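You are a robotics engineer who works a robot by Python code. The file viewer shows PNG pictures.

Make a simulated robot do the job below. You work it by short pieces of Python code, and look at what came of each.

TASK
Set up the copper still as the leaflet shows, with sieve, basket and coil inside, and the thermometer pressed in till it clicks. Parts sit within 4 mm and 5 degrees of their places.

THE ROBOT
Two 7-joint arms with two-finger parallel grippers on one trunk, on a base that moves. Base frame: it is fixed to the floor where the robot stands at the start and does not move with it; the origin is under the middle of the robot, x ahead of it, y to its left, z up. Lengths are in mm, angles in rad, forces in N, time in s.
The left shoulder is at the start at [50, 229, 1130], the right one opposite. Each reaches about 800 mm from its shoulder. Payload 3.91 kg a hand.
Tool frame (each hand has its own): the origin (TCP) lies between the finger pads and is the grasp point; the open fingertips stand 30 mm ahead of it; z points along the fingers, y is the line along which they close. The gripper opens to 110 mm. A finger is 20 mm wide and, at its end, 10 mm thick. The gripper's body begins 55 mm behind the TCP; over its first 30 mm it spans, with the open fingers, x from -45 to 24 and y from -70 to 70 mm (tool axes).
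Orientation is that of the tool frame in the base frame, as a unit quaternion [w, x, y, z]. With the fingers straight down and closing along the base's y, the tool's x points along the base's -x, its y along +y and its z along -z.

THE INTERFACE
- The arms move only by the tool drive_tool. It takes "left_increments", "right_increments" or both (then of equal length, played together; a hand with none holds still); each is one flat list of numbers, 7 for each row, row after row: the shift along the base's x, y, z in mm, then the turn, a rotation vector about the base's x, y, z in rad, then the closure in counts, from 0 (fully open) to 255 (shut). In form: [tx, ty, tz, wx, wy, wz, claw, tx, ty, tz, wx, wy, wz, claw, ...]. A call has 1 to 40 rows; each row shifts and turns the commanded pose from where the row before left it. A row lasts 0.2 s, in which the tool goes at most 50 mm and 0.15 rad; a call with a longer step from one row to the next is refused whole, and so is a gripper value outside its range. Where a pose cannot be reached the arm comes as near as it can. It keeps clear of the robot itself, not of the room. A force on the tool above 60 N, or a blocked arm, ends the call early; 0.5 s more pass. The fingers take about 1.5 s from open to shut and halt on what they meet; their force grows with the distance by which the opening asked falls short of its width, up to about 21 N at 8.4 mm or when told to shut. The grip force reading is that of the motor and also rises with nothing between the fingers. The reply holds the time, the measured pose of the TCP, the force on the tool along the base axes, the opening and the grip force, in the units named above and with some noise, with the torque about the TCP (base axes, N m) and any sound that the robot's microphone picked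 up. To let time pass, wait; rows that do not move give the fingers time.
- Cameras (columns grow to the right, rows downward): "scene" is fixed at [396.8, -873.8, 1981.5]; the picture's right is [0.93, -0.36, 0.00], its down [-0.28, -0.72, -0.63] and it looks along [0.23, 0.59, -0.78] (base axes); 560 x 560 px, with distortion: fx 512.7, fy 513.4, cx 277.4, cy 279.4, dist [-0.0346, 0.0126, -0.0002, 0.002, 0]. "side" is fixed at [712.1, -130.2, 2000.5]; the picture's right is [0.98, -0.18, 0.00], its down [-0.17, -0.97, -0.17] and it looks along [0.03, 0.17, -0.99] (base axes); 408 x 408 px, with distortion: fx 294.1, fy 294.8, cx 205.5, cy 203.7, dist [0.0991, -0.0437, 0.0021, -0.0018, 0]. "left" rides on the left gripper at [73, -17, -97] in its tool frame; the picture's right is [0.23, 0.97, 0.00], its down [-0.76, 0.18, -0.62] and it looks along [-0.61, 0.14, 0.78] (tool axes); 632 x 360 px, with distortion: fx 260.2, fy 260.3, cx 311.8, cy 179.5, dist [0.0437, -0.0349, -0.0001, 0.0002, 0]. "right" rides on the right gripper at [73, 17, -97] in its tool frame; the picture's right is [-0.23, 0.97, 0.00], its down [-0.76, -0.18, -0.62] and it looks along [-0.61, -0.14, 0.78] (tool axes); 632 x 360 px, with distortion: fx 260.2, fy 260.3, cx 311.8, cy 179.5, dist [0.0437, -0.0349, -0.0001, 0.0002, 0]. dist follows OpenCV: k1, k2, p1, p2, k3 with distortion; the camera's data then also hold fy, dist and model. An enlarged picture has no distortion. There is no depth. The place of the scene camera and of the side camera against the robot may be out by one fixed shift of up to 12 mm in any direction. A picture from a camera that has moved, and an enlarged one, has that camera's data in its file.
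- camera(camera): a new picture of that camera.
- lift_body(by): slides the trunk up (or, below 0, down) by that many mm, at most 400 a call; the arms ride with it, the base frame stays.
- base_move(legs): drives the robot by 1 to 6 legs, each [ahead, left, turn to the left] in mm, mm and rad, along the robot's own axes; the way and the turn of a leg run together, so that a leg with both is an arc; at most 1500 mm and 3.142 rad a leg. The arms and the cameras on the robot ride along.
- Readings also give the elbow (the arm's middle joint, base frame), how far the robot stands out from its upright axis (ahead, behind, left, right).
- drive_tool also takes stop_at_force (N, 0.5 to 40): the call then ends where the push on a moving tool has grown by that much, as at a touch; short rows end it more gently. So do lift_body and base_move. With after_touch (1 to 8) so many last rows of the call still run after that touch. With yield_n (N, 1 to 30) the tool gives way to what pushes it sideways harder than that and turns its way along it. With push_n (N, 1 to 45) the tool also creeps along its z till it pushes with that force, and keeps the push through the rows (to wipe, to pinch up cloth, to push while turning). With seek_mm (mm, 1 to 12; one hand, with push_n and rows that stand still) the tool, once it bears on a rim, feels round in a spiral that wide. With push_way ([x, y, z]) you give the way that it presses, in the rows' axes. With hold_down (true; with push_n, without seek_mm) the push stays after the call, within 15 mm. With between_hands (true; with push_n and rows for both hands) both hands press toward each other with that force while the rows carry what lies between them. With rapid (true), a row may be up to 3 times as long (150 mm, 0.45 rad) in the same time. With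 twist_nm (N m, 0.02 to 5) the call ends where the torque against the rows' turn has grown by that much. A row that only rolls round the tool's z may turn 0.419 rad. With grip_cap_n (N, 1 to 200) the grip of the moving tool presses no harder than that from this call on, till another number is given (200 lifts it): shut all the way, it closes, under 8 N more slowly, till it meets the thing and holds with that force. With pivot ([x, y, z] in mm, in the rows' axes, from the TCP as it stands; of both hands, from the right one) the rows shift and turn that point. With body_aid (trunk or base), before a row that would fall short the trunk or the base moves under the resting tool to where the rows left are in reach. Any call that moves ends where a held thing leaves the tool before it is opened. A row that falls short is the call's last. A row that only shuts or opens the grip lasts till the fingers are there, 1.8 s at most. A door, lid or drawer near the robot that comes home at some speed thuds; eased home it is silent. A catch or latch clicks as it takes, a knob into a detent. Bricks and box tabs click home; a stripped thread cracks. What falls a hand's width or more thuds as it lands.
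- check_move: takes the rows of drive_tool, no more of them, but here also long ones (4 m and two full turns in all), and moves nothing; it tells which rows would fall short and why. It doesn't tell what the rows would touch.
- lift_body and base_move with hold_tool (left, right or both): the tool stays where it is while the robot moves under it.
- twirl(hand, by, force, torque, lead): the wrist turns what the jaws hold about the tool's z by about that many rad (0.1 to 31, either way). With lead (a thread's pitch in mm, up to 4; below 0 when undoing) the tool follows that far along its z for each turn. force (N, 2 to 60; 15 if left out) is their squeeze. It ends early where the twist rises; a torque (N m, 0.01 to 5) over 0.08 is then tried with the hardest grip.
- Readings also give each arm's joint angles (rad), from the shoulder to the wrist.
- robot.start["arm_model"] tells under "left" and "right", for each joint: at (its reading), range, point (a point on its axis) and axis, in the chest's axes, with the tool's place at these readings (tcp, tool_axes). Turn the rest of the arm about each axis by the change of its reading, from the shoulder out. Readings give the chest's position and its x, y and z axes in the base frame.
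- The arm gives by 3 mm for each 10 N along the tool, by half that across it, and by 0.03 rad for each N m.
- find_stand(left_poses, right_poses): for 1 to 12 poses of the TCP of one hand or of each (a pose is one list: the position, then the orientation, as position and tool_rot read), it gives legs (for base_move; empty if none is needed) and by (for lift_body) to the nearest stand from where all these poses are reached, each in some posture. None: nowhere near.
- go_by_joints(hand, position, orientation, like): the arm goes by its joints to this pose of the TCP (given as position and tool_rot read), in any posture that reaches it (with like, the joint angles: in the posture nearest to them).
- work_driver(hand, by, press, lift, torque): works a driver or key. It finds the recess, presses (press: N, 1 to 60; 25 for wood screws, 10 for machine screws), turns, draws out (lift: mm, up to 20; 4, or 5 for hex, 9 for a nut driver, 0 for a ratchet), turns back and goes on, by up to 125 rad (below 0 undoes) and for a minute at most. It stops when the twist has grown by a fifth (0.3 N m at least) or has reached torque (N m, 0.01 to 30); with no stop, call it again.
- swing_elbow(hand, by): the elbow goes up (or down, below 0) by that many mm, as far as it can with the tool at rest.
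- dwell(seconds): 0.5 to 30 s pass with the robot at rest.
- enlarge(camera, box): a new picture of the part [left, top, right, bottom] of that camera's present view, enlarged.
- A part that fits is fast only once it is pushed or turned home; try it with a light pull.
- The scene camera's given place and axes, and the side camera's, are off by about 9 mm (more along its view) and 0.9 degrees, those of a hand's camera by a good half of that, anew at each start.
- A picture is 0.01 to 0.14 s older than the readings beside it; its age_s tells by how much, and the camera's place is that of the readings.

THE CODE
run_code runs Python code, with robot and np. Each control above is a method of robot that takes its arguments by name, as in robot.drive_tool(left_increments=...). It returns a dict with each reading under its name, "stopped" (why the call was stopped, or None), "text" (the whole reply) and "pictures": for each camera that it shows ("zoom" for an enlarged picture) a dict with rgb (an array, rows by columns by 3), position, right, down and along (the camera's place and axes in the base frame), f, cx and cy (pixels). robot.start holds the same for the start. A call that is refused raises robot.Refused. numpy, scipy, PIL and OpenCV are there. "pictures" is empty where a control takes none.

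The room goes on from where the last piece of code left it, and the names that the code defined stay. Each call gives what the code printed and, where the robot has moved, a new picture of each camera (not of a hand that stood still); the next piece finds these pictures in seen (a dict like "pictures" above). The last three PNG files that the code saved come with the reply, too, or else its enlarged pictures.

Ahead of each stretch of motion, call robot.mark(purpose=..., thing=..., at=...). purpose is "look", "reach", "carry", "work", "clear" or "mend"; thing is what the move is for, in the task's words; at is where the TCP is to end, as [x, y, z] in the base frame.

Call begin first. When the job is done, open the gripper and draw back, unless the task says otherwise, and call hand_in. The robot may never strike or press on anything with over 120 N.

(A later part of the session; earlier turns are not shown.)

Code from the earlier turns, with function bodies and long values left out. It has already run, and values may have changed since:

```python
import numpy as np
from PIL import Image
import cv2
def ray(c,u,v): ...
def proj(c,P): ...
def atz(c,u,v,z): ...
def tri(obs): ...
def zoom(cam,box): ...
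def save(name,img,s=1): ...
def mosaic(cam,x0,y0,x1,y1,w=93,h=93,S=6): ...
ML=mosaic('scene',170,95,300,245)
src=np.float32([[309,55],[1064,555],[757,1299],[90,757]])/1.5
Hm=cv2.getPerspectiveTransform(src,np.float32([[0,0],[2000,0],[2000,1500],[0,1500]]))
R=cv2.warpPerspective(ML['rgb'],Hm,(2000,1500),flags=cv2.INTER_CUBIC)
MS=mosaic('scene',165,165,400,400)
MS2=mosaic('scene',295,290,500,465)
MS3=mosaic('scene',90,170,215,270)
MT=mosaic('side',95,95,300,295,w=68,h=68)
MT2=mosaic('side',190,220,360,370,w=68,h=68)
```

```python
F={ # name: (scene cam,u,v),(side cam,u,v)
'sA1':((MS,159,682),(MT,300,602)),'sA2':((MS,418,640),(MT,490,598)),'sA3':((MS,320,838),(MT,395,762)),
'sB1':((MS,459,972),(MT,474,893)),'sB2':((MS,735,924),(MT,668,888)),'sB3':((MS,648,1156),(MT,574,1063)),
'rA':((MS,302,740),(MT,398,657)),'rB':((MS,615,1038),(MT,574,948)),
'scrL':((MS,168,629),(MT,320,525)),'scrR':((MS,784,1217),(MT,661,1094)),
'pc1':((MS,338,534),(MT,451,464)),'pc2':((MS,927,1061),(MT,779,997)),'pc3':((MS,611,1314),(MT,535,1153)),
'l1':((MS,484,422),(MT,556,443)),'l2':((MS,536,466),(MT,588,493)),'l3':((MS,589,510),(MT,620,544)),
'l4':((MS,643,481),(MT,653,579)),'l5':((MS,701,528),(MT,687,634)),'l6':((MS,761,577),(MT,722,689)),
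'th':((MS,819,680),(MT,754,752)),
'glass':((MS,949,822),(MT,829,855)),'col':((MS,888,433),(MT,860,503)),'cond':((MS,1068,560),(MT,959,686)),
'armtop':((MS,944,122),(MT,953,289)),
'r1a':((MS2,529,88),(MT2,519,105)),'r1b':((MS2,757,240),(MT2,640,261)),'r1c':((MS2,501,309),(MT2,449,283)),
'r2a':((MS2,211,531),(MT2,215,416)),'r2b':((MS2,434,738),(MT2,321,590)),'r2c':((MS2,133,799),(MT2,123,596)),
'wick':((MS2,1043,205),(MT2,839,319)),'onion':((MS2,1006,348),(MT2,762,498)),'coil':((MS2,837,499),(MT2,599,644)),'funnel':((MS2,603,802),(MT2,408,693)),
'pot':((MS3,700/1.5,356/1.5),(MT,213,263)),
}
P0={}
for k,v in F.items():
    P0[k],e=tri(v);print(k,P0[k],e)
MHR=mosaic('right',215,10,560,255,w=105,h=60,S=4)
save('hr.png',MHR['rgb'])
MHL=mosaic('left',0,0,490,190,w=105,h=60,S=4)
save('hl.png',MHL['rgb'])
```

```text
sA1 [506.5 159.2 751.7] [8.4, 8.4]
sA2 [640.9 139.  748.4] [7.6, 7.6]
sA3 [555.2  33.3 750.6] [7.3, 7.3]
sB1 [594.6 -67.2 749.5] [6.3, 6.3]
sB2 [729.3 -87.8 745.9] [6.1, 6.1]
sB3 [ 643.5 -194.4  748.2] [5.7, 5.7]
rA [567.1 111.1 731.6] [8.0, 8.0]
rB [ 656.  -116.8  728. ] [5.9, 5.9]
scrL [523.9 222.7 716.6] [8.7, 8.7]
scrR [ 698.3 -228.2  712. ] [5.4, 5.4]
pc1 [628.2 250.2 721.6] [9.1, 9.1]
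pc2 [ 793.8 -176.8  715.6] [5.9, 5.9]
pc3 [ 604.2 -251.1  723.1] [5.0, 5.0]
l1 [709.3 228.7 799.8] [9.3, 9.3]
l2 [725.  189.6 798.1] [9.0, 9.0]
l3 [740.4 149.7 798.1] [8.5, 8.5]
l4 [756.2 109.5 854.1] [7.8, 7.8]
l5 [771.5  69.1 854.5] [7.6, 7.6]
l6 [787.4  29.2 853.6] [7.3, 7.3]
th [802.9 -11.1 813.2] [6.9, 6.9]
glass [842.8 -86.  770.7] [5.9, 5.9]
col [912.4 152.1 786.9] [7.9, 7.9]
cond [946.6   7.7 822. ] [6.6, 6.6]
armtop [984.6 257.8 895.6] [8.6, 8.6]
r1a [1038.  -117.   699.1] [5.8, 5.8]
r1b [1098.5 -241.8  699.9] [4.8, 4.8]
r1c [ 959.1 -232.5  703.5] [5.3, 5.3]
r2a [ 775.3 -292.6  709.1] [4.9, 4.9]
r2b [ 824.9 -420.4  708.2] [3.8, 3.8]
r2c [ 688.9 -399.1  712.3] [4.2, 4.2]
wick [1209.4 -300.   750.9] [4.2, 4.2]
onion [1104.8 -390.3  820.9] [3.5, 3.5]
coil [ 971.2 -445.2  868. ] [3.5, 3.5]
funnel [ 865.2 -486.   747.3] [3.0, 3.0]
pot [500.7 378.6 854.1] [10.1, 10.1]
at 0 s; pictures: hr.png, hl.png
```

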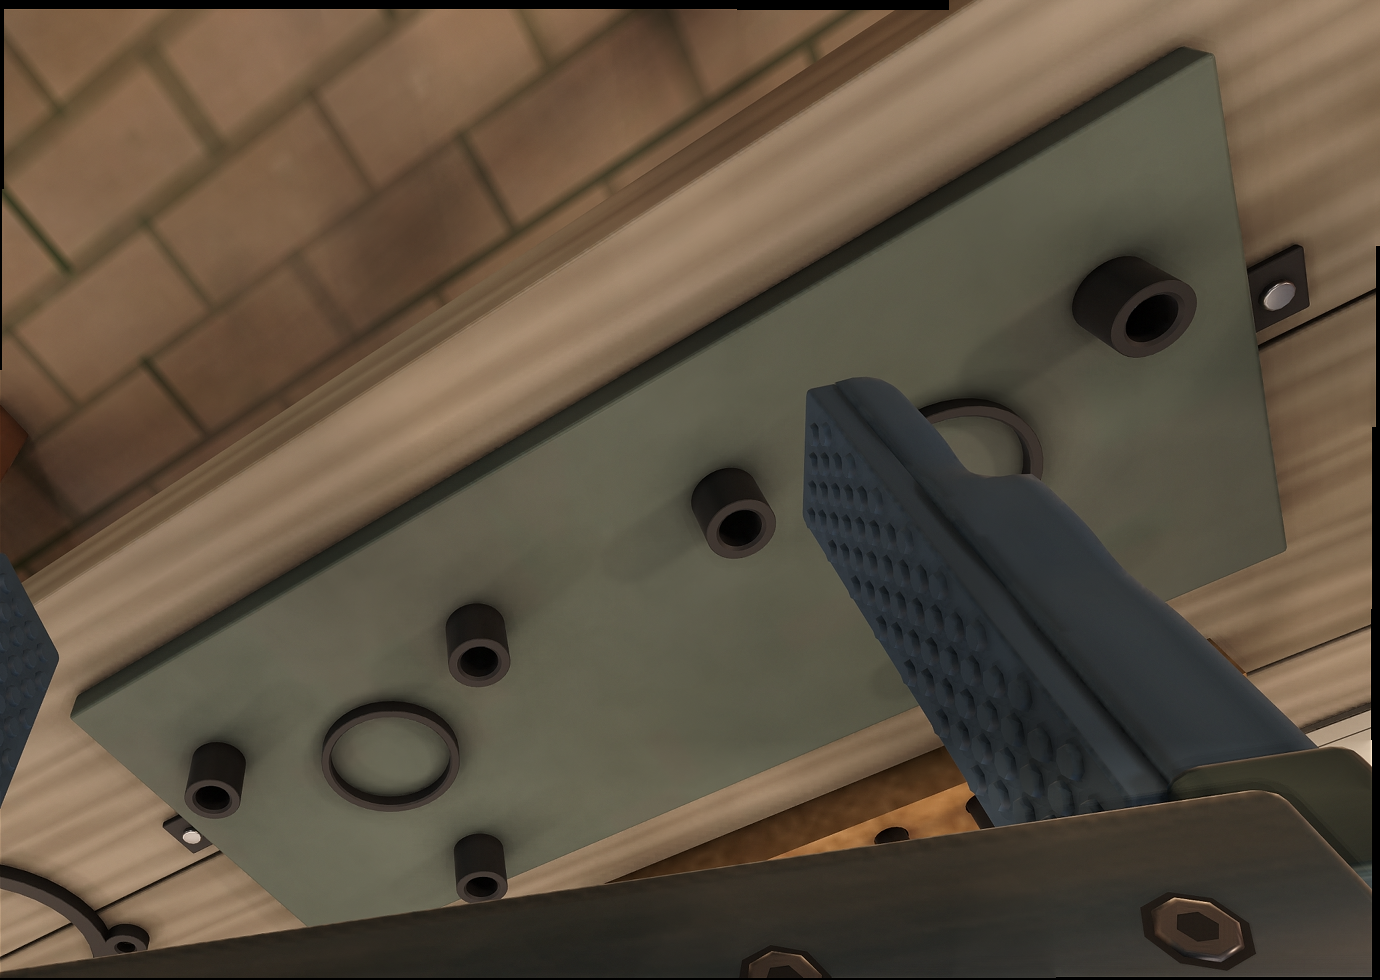

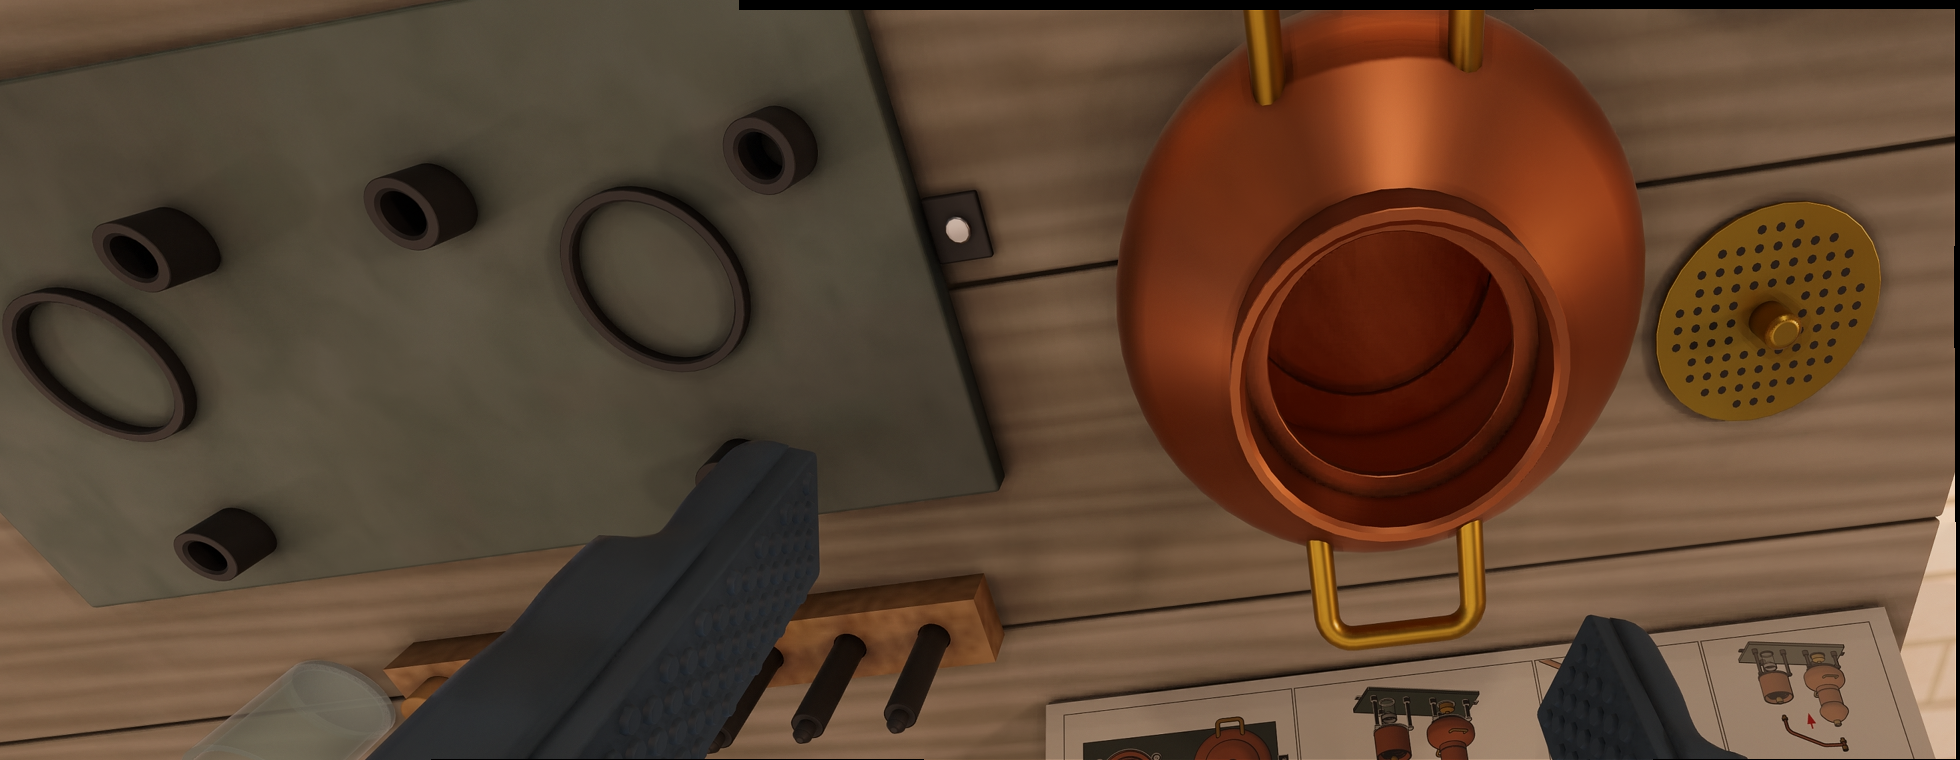

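```python
import time
from scipy.spatial.transform import Rotation as Rot
def q2R(q): return Rot.from_quat([q[1],q[2],q[3],q[0]]).as_matrix()
def R2q(R):
    q=Rot.from_matrix(R).as_quat(); return [float(q[3]),float(q[0]),float(q[1]),float(q[2])]
RD=np.diag([-1.,1,-1])
def Rz(a): return Rot.from_rotvec([0,0,a]).as_matrix()
def Ry(a): return Rot.from_rotvec([0,a,0]).as_matrix()
def Rx(a): return Rot.from_rotvec([a,0,0]).as_matrix()
def TR(yaw,tilt=0,roll=0):
    # yaw (deg): heading of the hand, tilt (deg): fingers lean ahead along the heading
    return Rz(np.radians(yaw))@Ry(-np.radians(tilt))@RD@Rz(np.radians(roll))
def pose(p,R): return [float(x) for x in p]+R2q(R)
for nm,p,R in [('burner0',[1200,-300,740],TR(21)),('burner45',[1200,-300,740],TR(21,45)),('ring1',[975,-220,745],TR(21)),('onion',[1105,-390,840],TR(21))]:
    r=robot.find_stand(right_poses=[pose(p,R)])
    print(nm,r['text'])
A=mosaic('scene',0,90,200,540,S=2.8,w=190,h=190)
save('a.png',A['rgb'])
B=mosaic('side',0,50,190,408,S=3,w=130,h=130)
save('b.png',B['rgb'])
C=mosaic('scene',280,330,560,560,S=3,w=180,h=180)
save('c.png',C['rgb'])
```

```text
burner0 legs: None
by: None
burner45 legs: [[375.0, -375.0, 0.0], [0.0, 0.0, 1.047]]
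by: -200.0
ring1 legs: [[375.0, -225.0, 0.0], [0.0, 0.0, 0.524]]
by: -200.0
onion legs: [[375.0, -375.0, 0.0], [0.0, 0.0, 1.047]]
by: -200.0
at 0 s; pictures: scene, side, a.png, b.png, c.png
```

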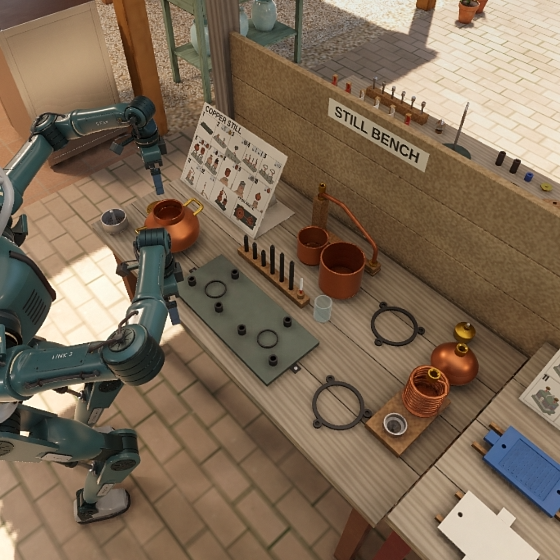

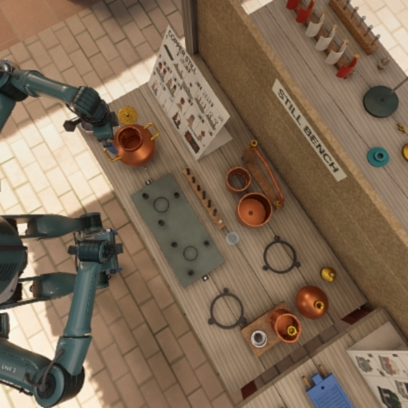

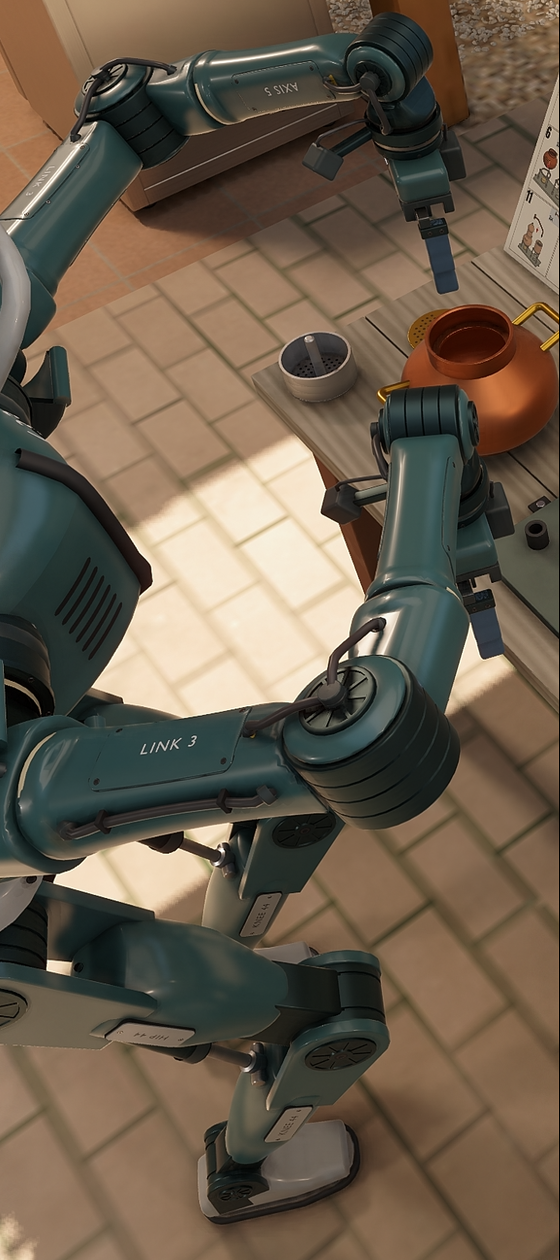

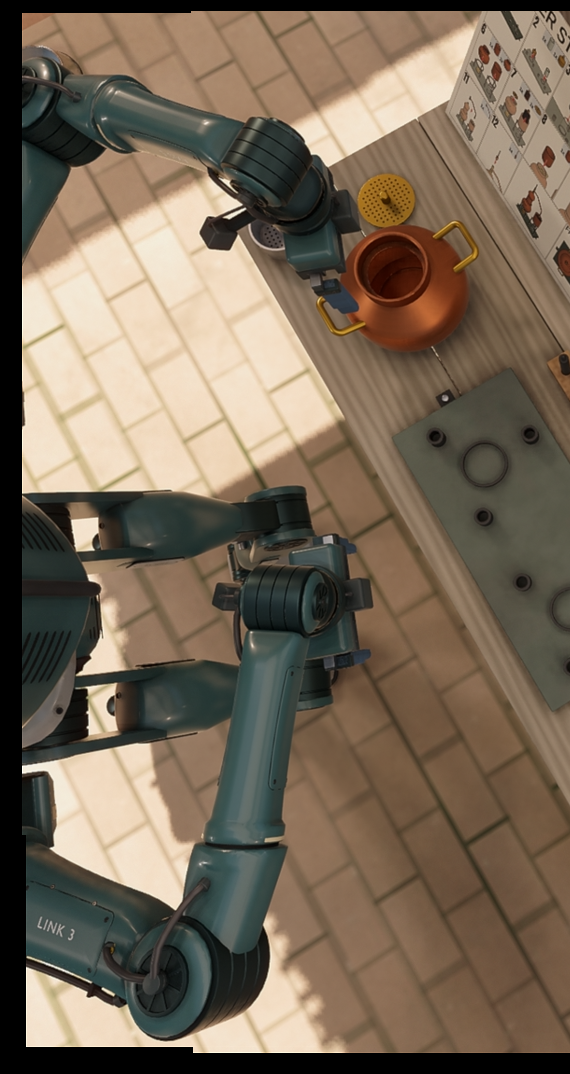

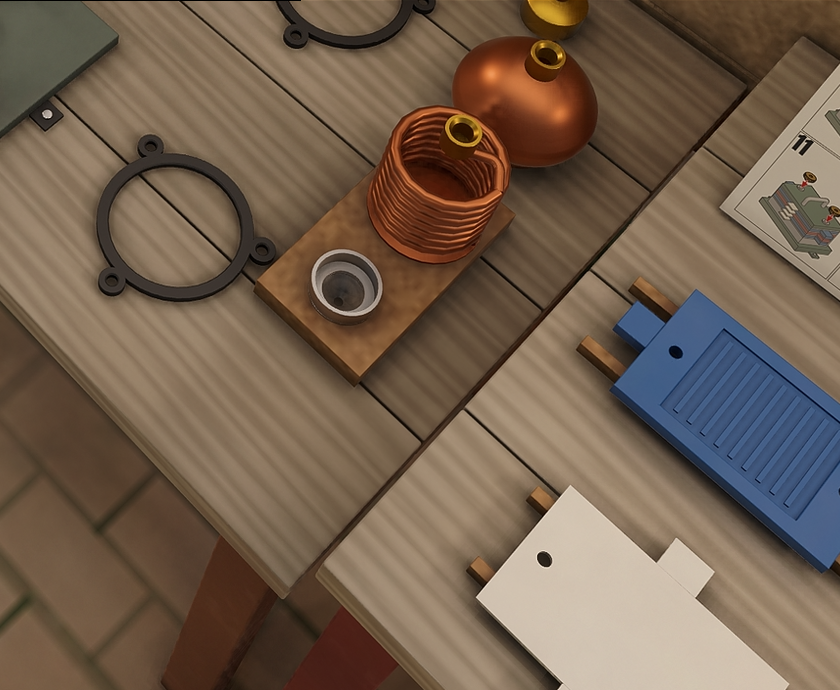

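```python
np.set_printoptions(precision=2,suppress=True,linewidth=160)
for i in range(4):
    r=robot.camera(camera='right'); c=r['pictures']['right']
    print(list(r.keys()) if i==0 else '', c['position'], c['along']*100, r.get('right_position'), r.get('right_tool_rot'))
print(r['text'])
r=robot.check_move(right_increments=[0,0,0,0,0,0,0]); print(r.keys(), r['text'])
HR0=mosaic('right',60,60,620,345,w=105,h=60,S=3)
save('a.png',HR0['rgb'])
HL0=mosaic('left',10,60,570,345,w=105,h=60,S=3)
save('b.png',HL0['rgb'])
```

```text
['stopped', 'text', 'taken', 'pictures'] [ 339.5  -43.3 1097.1] [ 60.64 -14.22 -78.23] None None
 [ 339.5  -43.3 1097.1] [ 60.64 -14.22 -78.23] None None
 [ 339.5  -43.3 1097.1] [ 60.64 -14.22 -78.23] None None
 [ 339.5  -43.3 1097.1] [ 60.64 -14.22 -78.23] None None
taken
dict_keys(['stopped', 'text', 'every row is in reach', 'pictures']) every row is in reach
at 0 s; pictures: scene, side, a.png, b.png
```

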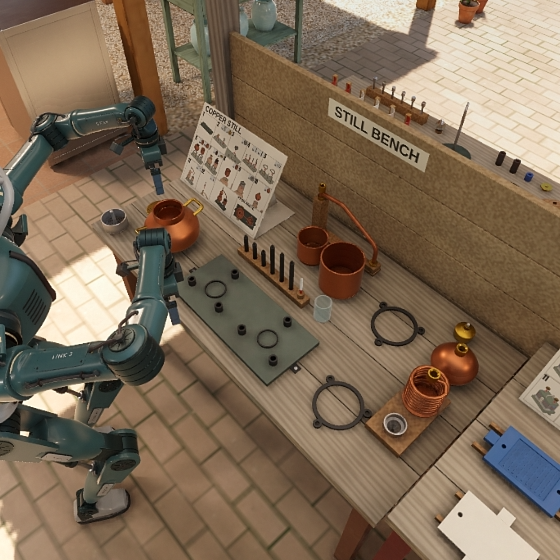

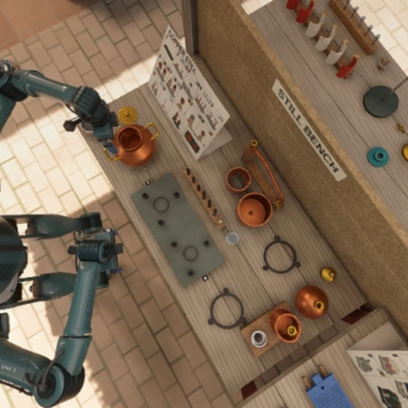

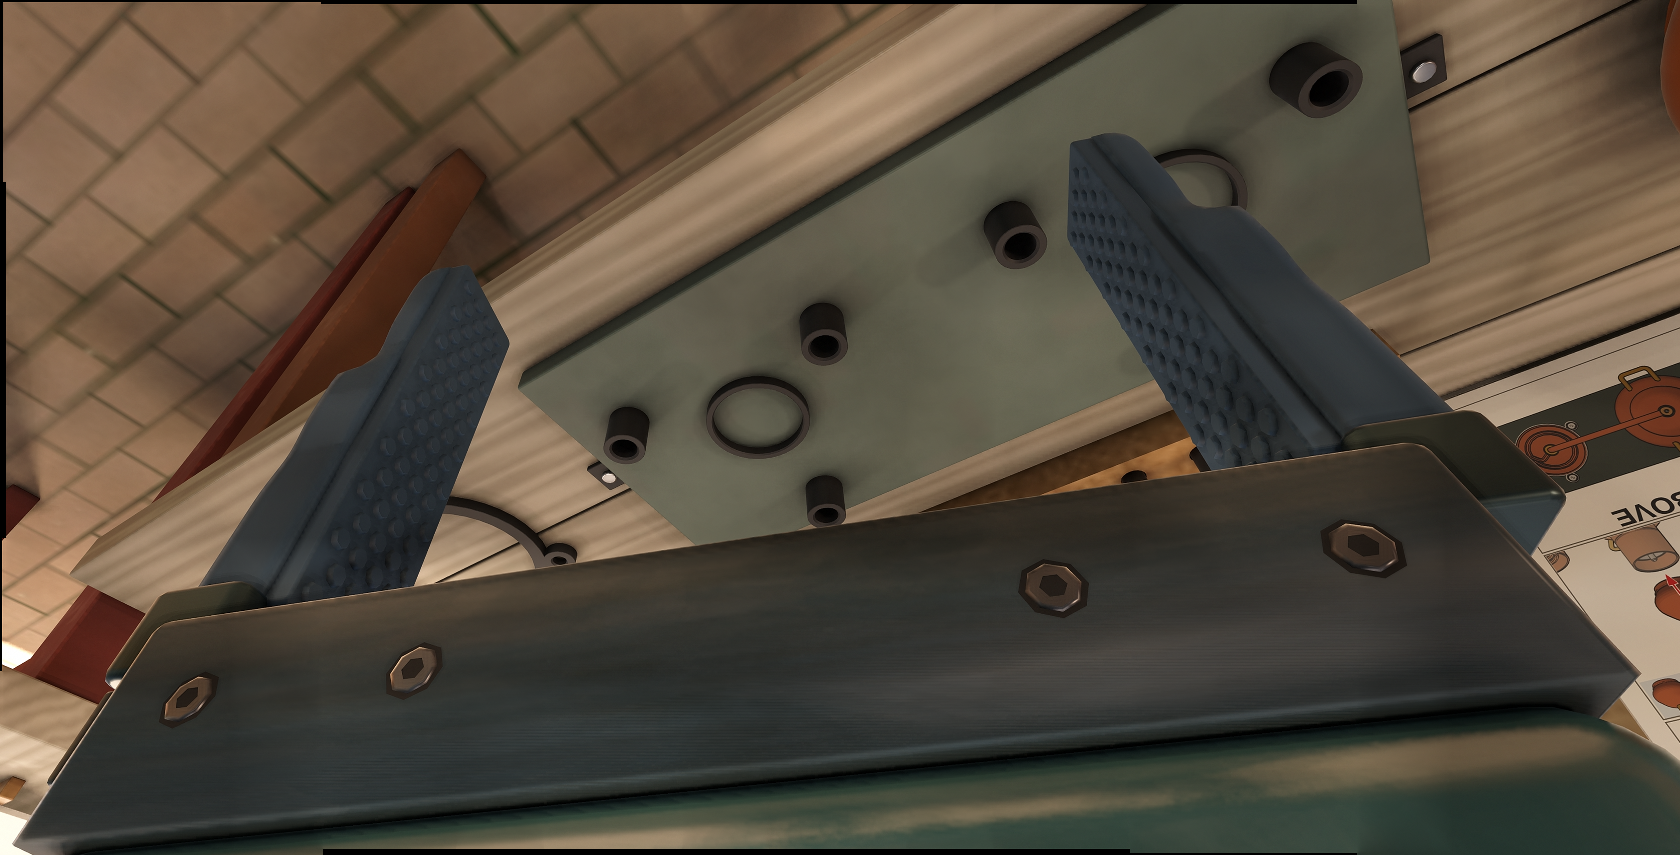

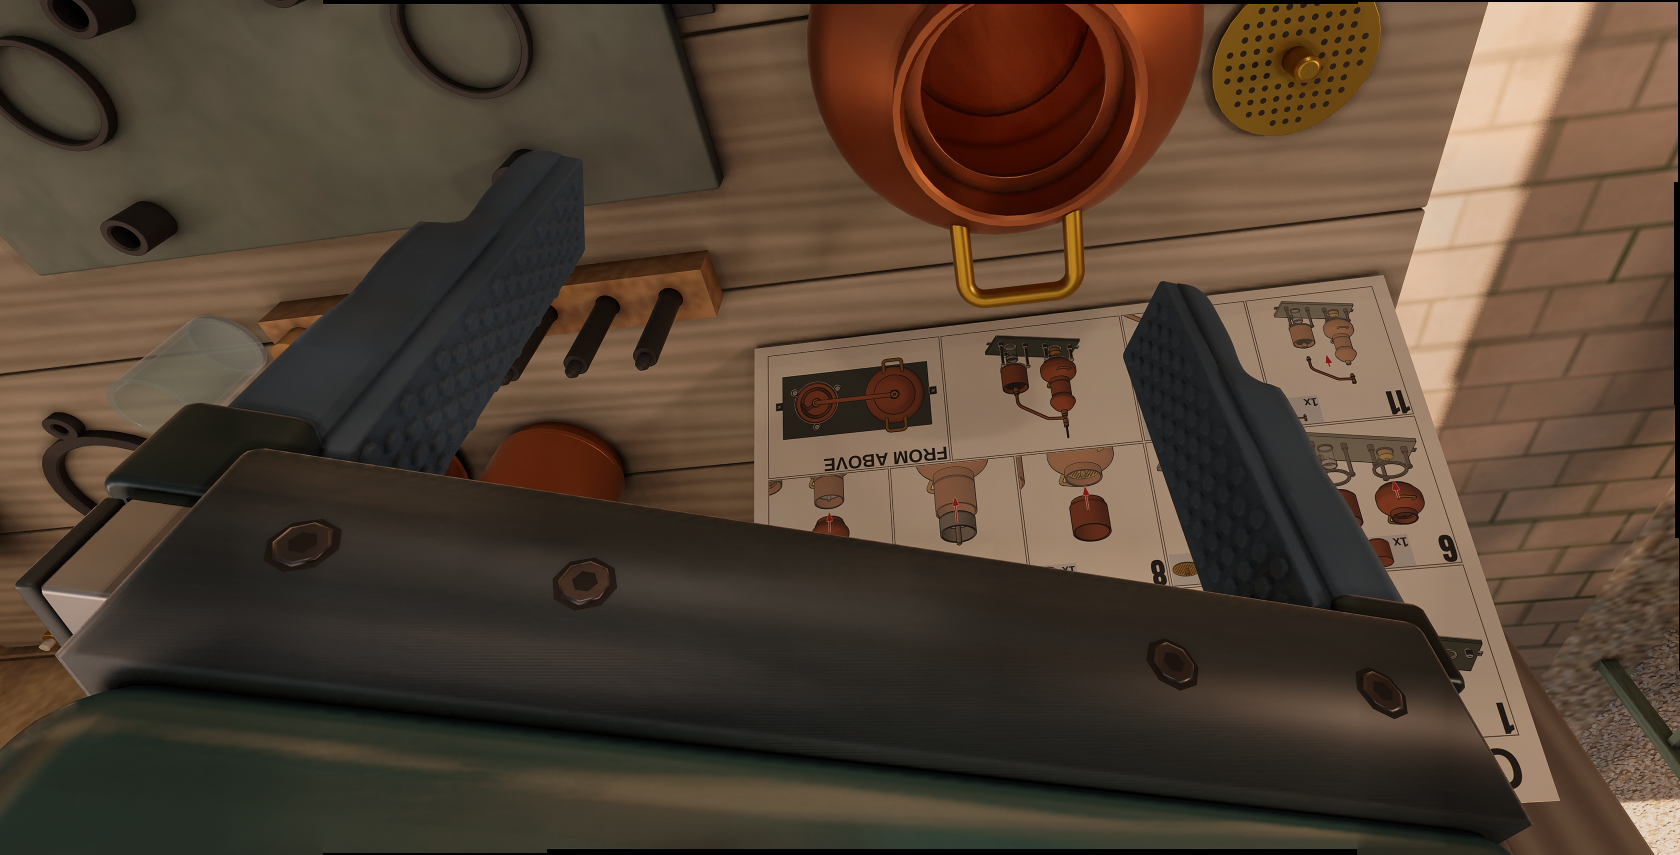

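```python
from scipy.optimize import least_squares
import scipy.sparse as sp
MOUNT={}
for h,s in (('left',-1),('right',1)):
    c=robot.start['pictures'][h]; Rt=q2R(robot.start[h+'_tool_rot']); pt=np.array(robot.start[h+'_position'])
    print(h, Rt.T@(c['position']-pt), Rt.T@c['right'],Rt.T@c['down'],Rt.T@c['along'])
# nominal mount axes
def nominal(h):
    s=1 if h=='right' else -1
    al=np.array([-0.6065,-0.1418*s,0.7823]); al/=np.linalg.norm(al)
    rt=np.cross([0,0,1],al); rt/=np.linalg.norm(rt)
    if rt[1]<0: rt=-rt
    dn=np.cross(al,rt)
    return np.array([73.,17*s,-97]),np.array([rt,dn,al]).T
for h in ('left','right'): MOUNT[h]=nominal(h); print(MOUNT[h])
def toolcam(m,h):
    # same picture, camera given in tool frame (nominal)
    d=dict(m); p,Rm=MOUNT[h]; d['position']=p; d['right'],d['down'],d['along']=Rm.T; return d
for h,m in (('right',HR0),('left',HL0)):
    print(h,proj(toolcam(m,h),[[10,55.1,30],[-10,55.1,30],[10,-55.1,30],[-10,-55.1,30]]))
obsH={'sA1':[(MHR,1152,318),(MHL,759,156)],'sA3':[(MHR,740,528),(MHL,402,211)],'sB1':[(MHR,479,662),(MHL,131,257)],'sB2':[(MHR,482,886),(MHL,206,554)],
'sB3':[(MHR,213,797)],'scrL':[(MHR,1279,297),(MHL,957,230)],'scrR':[(MHR,191,837)],'rB':[(MHR,390,760),(MHL,95,367)],'pc1':[(MHR,1286,549),(MHL,999,489)],'pc2':[(MHL,94,607)],'pc3':[(MHR,71,716)]}
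for k,v in obsH.items():
    if len(v)==2: print(k,*tri(v),P0[k])
```

```text
left [ 73.  -16.2 -95. ] [0.23 0.97 0.  ] [-0.76  0.18 -0.62] [-0.61  0.14  0.78]
right [ 72.57  17.35 -98.8 ] [-0.23  0.97  0.  ] [-0.76 -0.18 -0.62] [-0.61 -0.14  0.78]
(array([ 73., -17., -97.]), array([[ 0.23, -0.76, -0.61],
       [ 0.97,  0.18,  0.14],
       [-0.  , -0.62,  0.78]]))
(array([ 73.,  17., -97.]), array([[-0.23, -0.76, -0.61],
       [ 0.97, -0.18, -0.14],
       [-0.  , -0.62,  0.78]]))
right [[1059.24  134.66]
 [1058.32  235.9 ]
 [ 460.34  261.99]
 [ 504.94  343.68]]
left [[1200.46  261.99]
 [1155.86  343.68]
 [ 601.56  134.66]
 [ 602.48  235.9 ]]
sA1 [504.58 159.86 777.33] [1.8, 1.8] [506.49 159.2  751.68]
sA3 [552.86  35.54 774.23] [1.0, 1.0] [555.18  33.3  750.61]
sB1 [592.97 -65.57 772.01] [0.9, 0.9] [594.64 -67.24 749.54]
sB2 [725.21 -87.2  771.19] [0.2, 0.2] [729.33 -87.78 745.95]
scrL [522.5  219.9  745.44] [1.4, 1.4] [523.85 222.67 716.55]
rB [ 653.42 -115.6   752.86] [0.6, 0.6] [ 655.96 -116.83  728.01]
pc1 [623.72 245.29 752.63] [0.7, 0.7] [628.21 250.21 721.64]
at 0 s; pictures: none, as the robot has not moved
```

```python
# ---- bundle adjustment framework
def tag(m,kind,view=None,tool=None):
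    m['kind']=kind; m['view']=view; m['tool']=tool; return m
for m in (MS,MS2,MS3,ML): tag(m,'scene')
for m in (MT,MT2): tag(m,'side')
T0={h:(np.array(robot.start[h+'_position']),q2R(robot.start[h+'_tool_rot'])) for h in ('left','right')}
for m in (MHR,HR0): tag(m,'right','R0',T0['right'])
for m in (MHL,HL0): tag(m,'left','L0',T0['left'])
OBS=[]  # (pointname, cam, u, v, sigma_px)
for k,v in F.items():
    for c,u,vv in v: OBS.append((k,c,u,vv,1.5 if k not in('pot','glass','col','cond','wick','th','funnel','rA','rB') else 2.5))
for k,v in obsH.items():
    for c,u,vv in v: OBS.append((k,c,u,vv,2.0))
OBS+= [('l1',MHL,897,728,2.5),('l2',MHL,803,738,2.5)]
TOBS=[('np',HR0,1071,142),('fp',HR0,1067,239),('nm',HR0,470,266),('fm',HR0,510,344),
      ('nm',HL0,583,158),('fm',HL0,586,251),('np',HL0,1161,281),('fp',HL0,1122,355),
      ('s1',HR0,187,699),('s2',HR0,413,669),('s3',HR0,1053,586),('s4',HR0,1363,546),
      ('s1',HL0,302,543),('s2',HL0,584,581),('s3',HL0,1172,663),('s4',HL0,1382,692)]
def toolpts(g):
    w,zt,yy,sx,sz,sa,sb=g
    return {'np':[w,yy,zt],'fp':[-w,yy,zt],'nm':[w,-yy,zt],'fm':[-w,-yy,zt],'s1':[sx,-sb,sz],'s2':[sx,-sa,sz],'s3':[sx,sa,sz],'s4':[sx,sb,sz]}
def camR(c): 
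    M=np.array([c['right'],c['down'],c['along']]).T
    U,_,Vt=np.linalg.svd(M); return U@Vt
def withpose(c,p,R):
    d=dict(c); d['position']=p; d['right'],d['down'],d['along']=R.T; return d
def rv(x): return Rot.from_rotvec(x).as_matrix()
# hand-eye from tool points alone
def res_t(x):
    out=[]; tp=toolpts(x[12:])
    for n,c,u,v in TOBS:
        i=0 if c['kind']=='left' else 6
        p,Rm=MOUNT[c['kind']]
        cc=withpose(c,p+x[i:i+3],rv(x[i+3:i+6])@Rm)
        out+=list((proj(cc,tp[n])[0]-[u,v])/1.0)
    out+=list(x[0:3]/3)+list(x[3:6]/0.006)+list(x[6:9]/3)+list(x[9:12]/0.006)
    out+=[(x[12]-10)/1.5,(x[13]-30)/1.0,(x[14]-55.1)/0.3,(x[15]-24)/5]
    return np.array(out)
s=least_squares(res_t,np.r_[np.zeros(12),10,30,55.1,24,-65,25,50])
print(s.x[:3],np.degrees(s.x[3:6]),s.x[6:9],np.degrees(s.x[9:12]),s.x[12:]); print(s.fun)
for h in ('left','right'):
    p,R=T0[h]
    for y in (-60,60):
        q=p+R@np.array([0,y,30]); print(h,y,proj(MS3,q)*1.5,proj(MS,q),proj(MT,q))
```

```text
[ 6.03  5.08 -2.66] [0.37 0.13 0.02] [ 0.72 -2.32  1.03] [-0.08 -0.01 -0.42] [  9.57  30.18  54.99  22.79 -62.52  24.95  45.48]
[-0.92  0.35  0.55  0.07 -0.87 -0.48  0.84  0.09  0.01  0.79 -0.76 -0.54 -0.07 -0.61  0.34  0.15  0.73 -0.31 -0.55  0.45 -0.61  0.18  0.64 -0.32  0.09 -0.58
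  0.07  0.51  0.37  0.07 -0.27  0.09  2.01  1.69 -0.89  1.06  0.39  0.05  0.24 -0.77  0.34 -0.23 -0.03 -1.21 -0.29  0.18 -0.38 -0.24]
left -60 [[565.94 156.41]] [[-72.7  134.27]] [[124.71 341.14]]
left 60 [[482.96 -74.9 ]] [[-128.03  -19.93]] [[ 98.41 145.56]]
right -60 [[ 712.95 1316.95]] [[ 25.3  907.97]] [[ 144.46 1031.8 ]]
right 60 [[609.9  991.76]] [[-43.4  691.17]] [[117.65 825.09]]
at 0 s; pictures: none, as the robot has not moved
```

```python
FOBS=[(T0['left'],[0,-63,29],MS3,632/1.5,220/1.5,5),(T0['right'],[0,-63,29],MS,66,958,5),
      (T0['left'],[0,-60,29],MT,136,350,6),(T0['right'],[0,-60,29],MT,160,1042,8),(T0['right'],[0,59,29],MT,132,827,8)]
LEVEL=[['sA1','sA2','sA3','sB1','sB2','sB3'],['rA','rB'],['scrL','scrR'],['pc1','pc2','pc3'],['l1','l2','l3'],['l4','l5','l6'],['r1a','r1b','r1c','r2a','r2b','r2c']]
CAL={'x':np.r_[np.zeros(12),s.x]}
PW=dict(P0)
VIEWD={}
def corrected(c,x=None,vd=None):
    x=CAL['x'] if x is None else x
    k=c['kind']
    if k in('scene','side'):
        i=0 if k=='scene' else 6
        return withpose(c,np.array(c['position'])+x[i:i+3],rv(x[i+3:i+6])@camR(c))
    i=12 if k=='left' else 18
    p,Rm=MOUNT[k]; pt,Rt=c['tool']
    if vd is None: vd=VIEWD.get(c['view'],np.zeros(6))
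    pt=pt+vd[:3]; Rt=rv(vd[3:])@Rt
    return withpose(c,pt+Rt@(p+x[i:i+3]),Rt@rv(x[i+3:i+6])@Rm)
VSIG={}
KNOWN=[] # (name, axis index, value, sigma)
def bundle(verbose=True):
    names=sorted({o[0] for o in OBS}); idx={n:i for i,n in enumerate(names)}
    views=sorted({o[1]['view'] for o in OBS if o[1]['view']}); vi={n:i for i,n in enumerate(views)}
    for n in names:
        if n not in PW:
            ob=[(corrected(o[1]),o[2],o[3]) for o in OBS if o[0]==n]; PW[n]=tri(ob)[0]
    groups={}
    for j,o in enumerate(OBS): groups.setdefault(id(o[1]),[]).append(j)
    nP=len(names); n0=31
    def res(x,det=False):
        P=x[n0:n0+3*nP].reshape(-1,3); V=x[n0+3*nP:].reshape(-1,6)
        e=np.zeros((len(OBS),2))
        for js in groups.values():
            c=OBS[js[0]][1]; cc=corrected(c,x,V[vi[c['view']]] if c['view'] else None)
            e[js]=(proj(cc,P[[idx[OBS[j][0]] for j in js]])-np.array([OBS[j][2:4] for j in js]))/np.array([OBS[j][4] for j in js])[:,None]
        if det: return e
        out=[e.ravel(),res_t(x[12:31])]
        for (pt,Rt),q,c,u,v,sg in FOBS:
            out.append((proj(corrected(c,x),pt+Rt@np.array(q))[0]-[u,v])/sg)
        out+=[x[0:3]/8,x[3:6]/0.01,x[6:9]/8,x[9:12]/0.01]
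        for g in LEVEL:
            z=np.array([P[idx[n],2] for n in g if n in idx]); out.append((z-z.mean())/0.15)
        for n,a,val,sg in KNOWN: out.append([(P[idx[n],a]-val)/sg])
        for n in views:
            sp_,sr=VSIG.get(n,(0.5,0.0012)); out+=[V[vi[n],:3]/sp_,V[vi[n],3:]/sr]
        return np.concatenate(out)
    x0=np.r_[CAL['x'],np.concatenate([PW[n] for n in names]),np.concatenate([VIEWD.get(n,np.zeros(6)) for n in views])]
    s=least_squares(res,x0,x_scale='jac',loss='soft_l1',f_scale=2.0,max_nfev=30)
    CAL['x']=s.x[:n0].copy()
    for n in names: PW[n]=s.x[n0+3*idx[n]:n0+3*idx[n]+3].copy()
    for n in views: VIEWD[n]=s.x[n0+3*nP+6*vi[n]:n0+3*nP+6*vi[n]+6].copy()
    cov=np.linalg.inv(s.jac.T@s.jac); sd=np.sqrt(np.diag(cov))
    CAL['sd']={n:sd[n0+3*idx[n]:n0+3*idx[n]+3] for n in names}
    if verbose:
        x=s.x
        for i,k in enumerate(['scene','side','left','right']): print(k,x[6*i:6*i+3],np.degrees(x[6*i+3:6*i+6]),'sd',sd[6*i:6*i+3],np.degrees(sd[6*i+3:6*i+6]))
        print('tool',x[24:31],'rms',np.sqrt(np.mean(s.fun**2)))
        e=res(s.x,True)
        print('big:',[(OBS[j][0],OBS[j][1]['kind'],OBS[j][1]['view'],e[j].round(1).tolist()) for j in range(len(OBS)) if np.abs(e[j]).max()>2])
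bundle()
for n in PW: print(n,PW[n],CAL['sd'][n])
```

```text
scene [-5.25 -4.77 18.86] [0.15 0.09 0.3 ] sd [4.34 4.82 6.04] [0.17 0.18 0.12]
side [ 2.43 -1.64  9.92] [-0.05  0.07 -0.42] sd [4.64 4.94 4.59] [0.23 0.22 0.12]
left [ 4.46  4.67 -0.1 ] [ 0.22  0.52 -0.11] sd [0.78 0.26 1.47] [0.07 0.2  0.08]
right [-0.93 -1.93  3.61] [ 0.06  0.44 -0.29] sd [0.73 0.31 1.46] [0.08 0.21 0.09]
tool [  9.45  32.16  54.54  21.   -59.28  25.2   45.9 ] rms 0.7749905374515348
big: []
sA1 [502.08 161.29 763.59] [1.21 1.25 2.52]
sA2 [636.62 139.47 763.56] [1.75 1.41 2.53]
sA3 [550.63  34.38 763.58] [1.36 0.97 2.52]
sB1 [590.13 -66.92 763.59] [1.53 1.   2.52]
sB2 [724.11 -87.91 763.5 ] [2.07 1.12 2.53]
sB3 [ 638.89 -194.03  763.55] [1.77 1.36 2.52]
rA [562.89 112.54 744.56] [1.74 1.71 2.77]
rB [ 650.99 -117.    744.56] [1.86 1.2  2.76]
scrL [520.03 223.41 730.22] [1.32 1.5  2.74]
scrR [ 693.37 -228.71  730.18] [2.02 1.54 2.74]
pc1 [624.34 250.15 736.67] [1.65 1.61 2.75]
pc2 [ 788.78 -177.51  736.62] [2.37 1.41 2.75]
pc3 [ 599.81 -250.63  736.68] [1.68 1.57 2.75]
l1 [705.43 227.55 817.24] [1.93 1.58 2.55]
l2 [720.75 187.54 817.23] [1.98 1.47 2.55]
l3 [735.92 147.9  817.23] [2.06 1.48 2.56]
l4 [751.76 108.06 872.71] [2.08 1.51 2.59]
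l5 [767.11  67.94 872.71] [2.14 1.45 2.59]
l6 [782.7   27.72 872.71] [2.21 1.4  2.59]
th [797.91 -12.61 832.88] [2.53 2.14 4.11]
glass [837.28 -87.48 791.15] [2.77 2.07 4.27]
col [906.04 147.75 810.69] [3.13 2.78 4.63]
cond [939.76   4.35 845.75] [3.21 2.26 4.2 ]
armtop [976.75 250.37 922.1 ] [3.16 2.41 3.31]
r1a [1029.42 -120.28  725.43] [3.5  1.68 3.06]
r1b [1089.54 -243.79  725.43] [3.86 1.96 3.06]
r1c [ 952.47 -233.71  725.43] [3.17 1.8  3.06]
r2a [ 770.58 -292.43  725.44] [2.37 1.87 3.06]
r2b [ 819.66 -420.24  725.43] [2.67 2.35 3.06]
r2c [ 684.4  -398.46  725.44] [2.11 2.24 3.06]
wick [1198.09 -302.05  778.65] [4.71 2.46 4.56]
onion [1096.01 -391.13  844.72] [3.87 2.38 3.33]
coil [ 964.83 -445.33  888.23] [3.23 2.45 3.09]
funnel [ 859.34 -485.83  765.87] [3.05 2.72 4.12]
pot [496.59 382.53 864.66] [1.67 3.7  4.45]
at 0 s; pictures: none, as the robot has not moved
```

```python
def sil(c,ax,u,v):
    # ray grazing a body of revolution round the vertical axis ax: radius and height
    o,d=ray(corrected(c),u,v); t=np.dot(np.array(ax[:2])-o[:2],d[:2])/np.dot(d[:2],d[:2]); p=o+t*d
    return round(float(np.linalg.norm(p[:2]-ax[:2])),1),round(float(p[2]),1)
def zfront(c,ax,r,u,v,far=False):
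    o,d=ray(corrected(c),u,v); w=o[:2]-np.array(ax[:2]); a=d[:2]@d[:2]; b=2*w@d[:2]; cc=w@w-r*r
    t=(-b+(1 if far else -1)*np.sqrt(max(0,b*b-4*a*cc)))/(2*a); return round(float((o+t*d)[2]),1)
def circ(ctr,r,n=90):
    a=np.linspace(0,2*np.pi,n); return np.array(ctr,float)+np.c_[r*np.cos(a),r*np.sin(a),0*a]
def overlay(c,curves,name=None,box=None,s=1,pts=(),gain=1.0,cc=None):
    cc=corrected(c) if cc is None else cc
    img=np.clip(255*(c['rgb']/255.)**(1/gain),0,255).astype(np.uint8); x0=y0=0
    if box is not None:
        x0,y0,x1,y1=[int(b) for b in box]; x0=max(x0,0);y0=max(y0,0); img=img[y0:y1,x0:x1]
    img=cv2.resize(img,None,fx=s,fy=s,interpolation=cv2.INTER_CUBIC).copy()
    for cu in curves:
        q=(proj(cc,cu)-[x0,y0]+0.5)*s-0.5
        cv2.polylines(img,[np.round(q*16).astype(np.int32)],False,(0,255,0),1,cv2.LINE_AA,4)
    for p in pts:
        q=((proj(cc,p)[0]-[x0,y0]+0.5)*s-0.5).round().astype(int)
        cv2.drawMarker(img,(int(q[0]),int(q[1])),(0,255,255),cv2.MARKER_CROSS,11,1)
    if name: save(name,img)
    return img
def crop(c,box,s,gain=1.0):
    return overlay(c,[],None,box,s,gain=gain)
def tile(imgs,name,cols=3):
    h=max(i.shape[0] for i in imgs); w=max(i.shape[1] for i in imgs); rows=(len(imgs)+cols-1)//cols
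    out=np.zeros((rows*h,cols*w,3),np.uint8)
    for k,i in enumerate(imgs): out[(k//cols)*h:(k//cols)*h+i.shape[0],(k%cols)*w:(k%cols)*w+i.shape[1]]=i
    save(name,out)
print('glass',sil(MS,PW['glass'],897,820),sil(MS,PW['glass'],1002,824),sil(MS,PW['glass'],890,900),sil(MS,PW['glass'],992,905),zfront(MS,PW['glass'],24,940,943))
print('col',sil(MS,PW['col'],794,430),sil(MS,PW['col'],984,440),sil(MS,PW['col'],791,515))
print('cond',sil(MS,PW['cond'],933,550),sil(MS,PW['cond'],1204,570),sil(MS,PW['cond'],920,690),sil(MS,PW['cond'],1178,710))
print('pot',sil(MS3,PW['pot'],556/1.5,370/1.5),sil(MS3,PW['pot'],844/1.5,345/1.5),sil(MS3,PW['pot'],988/1.5,520/1.5),sil(MS3,PW['pot'],480/1.5,520/1.5))
print('burner',sil(MS2,PW['wick'],963,235),sil(MS2,PW['wick'],1087,260),sil(MS2,PW['wick'],951,255),sil(MS2,PW['wick'],1018,222),sil(MS2,PW['wick'],1055,226))
print('onion',sil(MS2,PW['onion'],972,345),sil(MS2,PW['onion'],1041,353),sil(MS2,PW['onion'],959,372),sil(MS2,PW['onion'],815,410),sil(MS2,PW['onion'],1105,470))
print('coil',sil(MS2,PW['coil'],800,495),sil(MS2,PW['coil'],874,505),sil(MS2,PW['coil'],790,523),sil(MS2,PW['coil'],645,640),sil(MS2,PW['coil'],692,520),sil(MS2,PW['coil'],932,580))
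print('funnel',sil(MS2,PW['funnel'],533,795),sil(MS2,PW['funnel'],675,815),sil(MS2,PW['funnel'],527,810))
print('leg',sil(MS,PW['l6'],745,600),sil(MS,PW['l6'],775,600),sil(MS,PW['l6'],741,740),sil(MS,PW['l6'],770,740))
print('sock',sil(MS,PW['sB3'],622,1156),sil(MS,PW['sB3'],674,1156),sil(MS,PW['sB3'],632,1156),sil(MS,PW['sB3'],664,1156))
print('rA',sil(MS,PW['rA'],236,742),sil(MS,PW['rA'],369,738),sil(MS,PW['rA'],243,742),'rB',sil(MS,PW['rB'],550,1038),sil(MS,PW['rB'],680,1038),sil(MS,PW['rB'],558,1038))
c2=np.mean([PW[k] for k in('r2a','r2b','r2c')],0); c1=np.mean([PW[k] for k in('r1a','r1b','r1c')],0)
print('ring2',c2,sil(MS2,c2,104,685),sil(MS2,c2,127,685),sil(MS2,c2,393,700),sil(MS2,c2,417,700),[np.linalg.norm(PW[k]-c2) for k in('r2a','r2b','r2c')])
print('ring1',c1,sil(MS2,c1,454,205),sil(MS2,c1,477,205),sil(MS2,c1,715,222),sil(MS2,c1,738,222),[np.linalg.norm(PW[k]-c1) for k in('r1a','r1b','r1c')])
tile([crop(MS,[440,400,900,880],2,1.5),crop(MS,[860,90,1320,570],2,1.3)],'a.png',2)
tile([crop(MS2,[500,700,720,920],4,1.2),crop(MS2,[900,170,1120,390],4,1.2)],'b.png',2)
```

```text
glass (25.6, 788.8) (25.4, 795.4) (25.5, 720.9) (25.9, 727.0) 721.7
col (50.2, 810.3) (51.2, 812.7) (50.0, 742.9)
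cond (67.6, 844.1) (66.8, 857.0) (67.5, 732.5) (67.7, 746.7)
pot (49.9, 872.9) (50.7, 858.4) (90.9, 762.6) (89.5, 813.5)
burner (26.5, 731.9) (29.0, 756.4) (27.5, 713.3) (6.5, 758.9) (9.2, 768.4)
onion (12.9, 835.7) (13.5, 853.3) (12.6, 813.2) (61.5, 739.3) (59.5, 803.0)
coil (13.4, 879.2) (13.7, 897.0) (12.4, 856.4) (47.8, 716.9) (48.7, 828.6) (46.2, 870.2)
funnel (27.6, 744.9) (27.9, 786.4) (27.7, 729.2)
leg (7.4, 855.4) (7.3, 856.0) (7.8, 744.1) (7.3, 744.8)
sock (11.9, 764.0) (12.0, 763.1) (7.3, 763.6) (7.4, 763.1)
rA (33.6, 752.9) (34.4, 739.3) (30.1, 751.8) rB (31.3, 748.4) (31.3, 744.4) (27.4, 747.7)
ring2 [ 758.21 -370.38  725.44] (68.5, 706.5) (58.2, 707.6) (57.5, 754.0) (67.3, 763.1) [np.float64(78.92138922643356), np.float64(79.1334761699174), np.float64(78.97320961729024)]
ring1 [1023.81 -199.26  725.43] (67.6, 700.0) (56.5, 704.0) (55.8, 750.5) (65.9, 757.9) [np.float64(79.18021521751264), np.float64(79.39677289510114), np.float64(79.22577784108809)]
at 0 s; pictures: a.png, b.png
```

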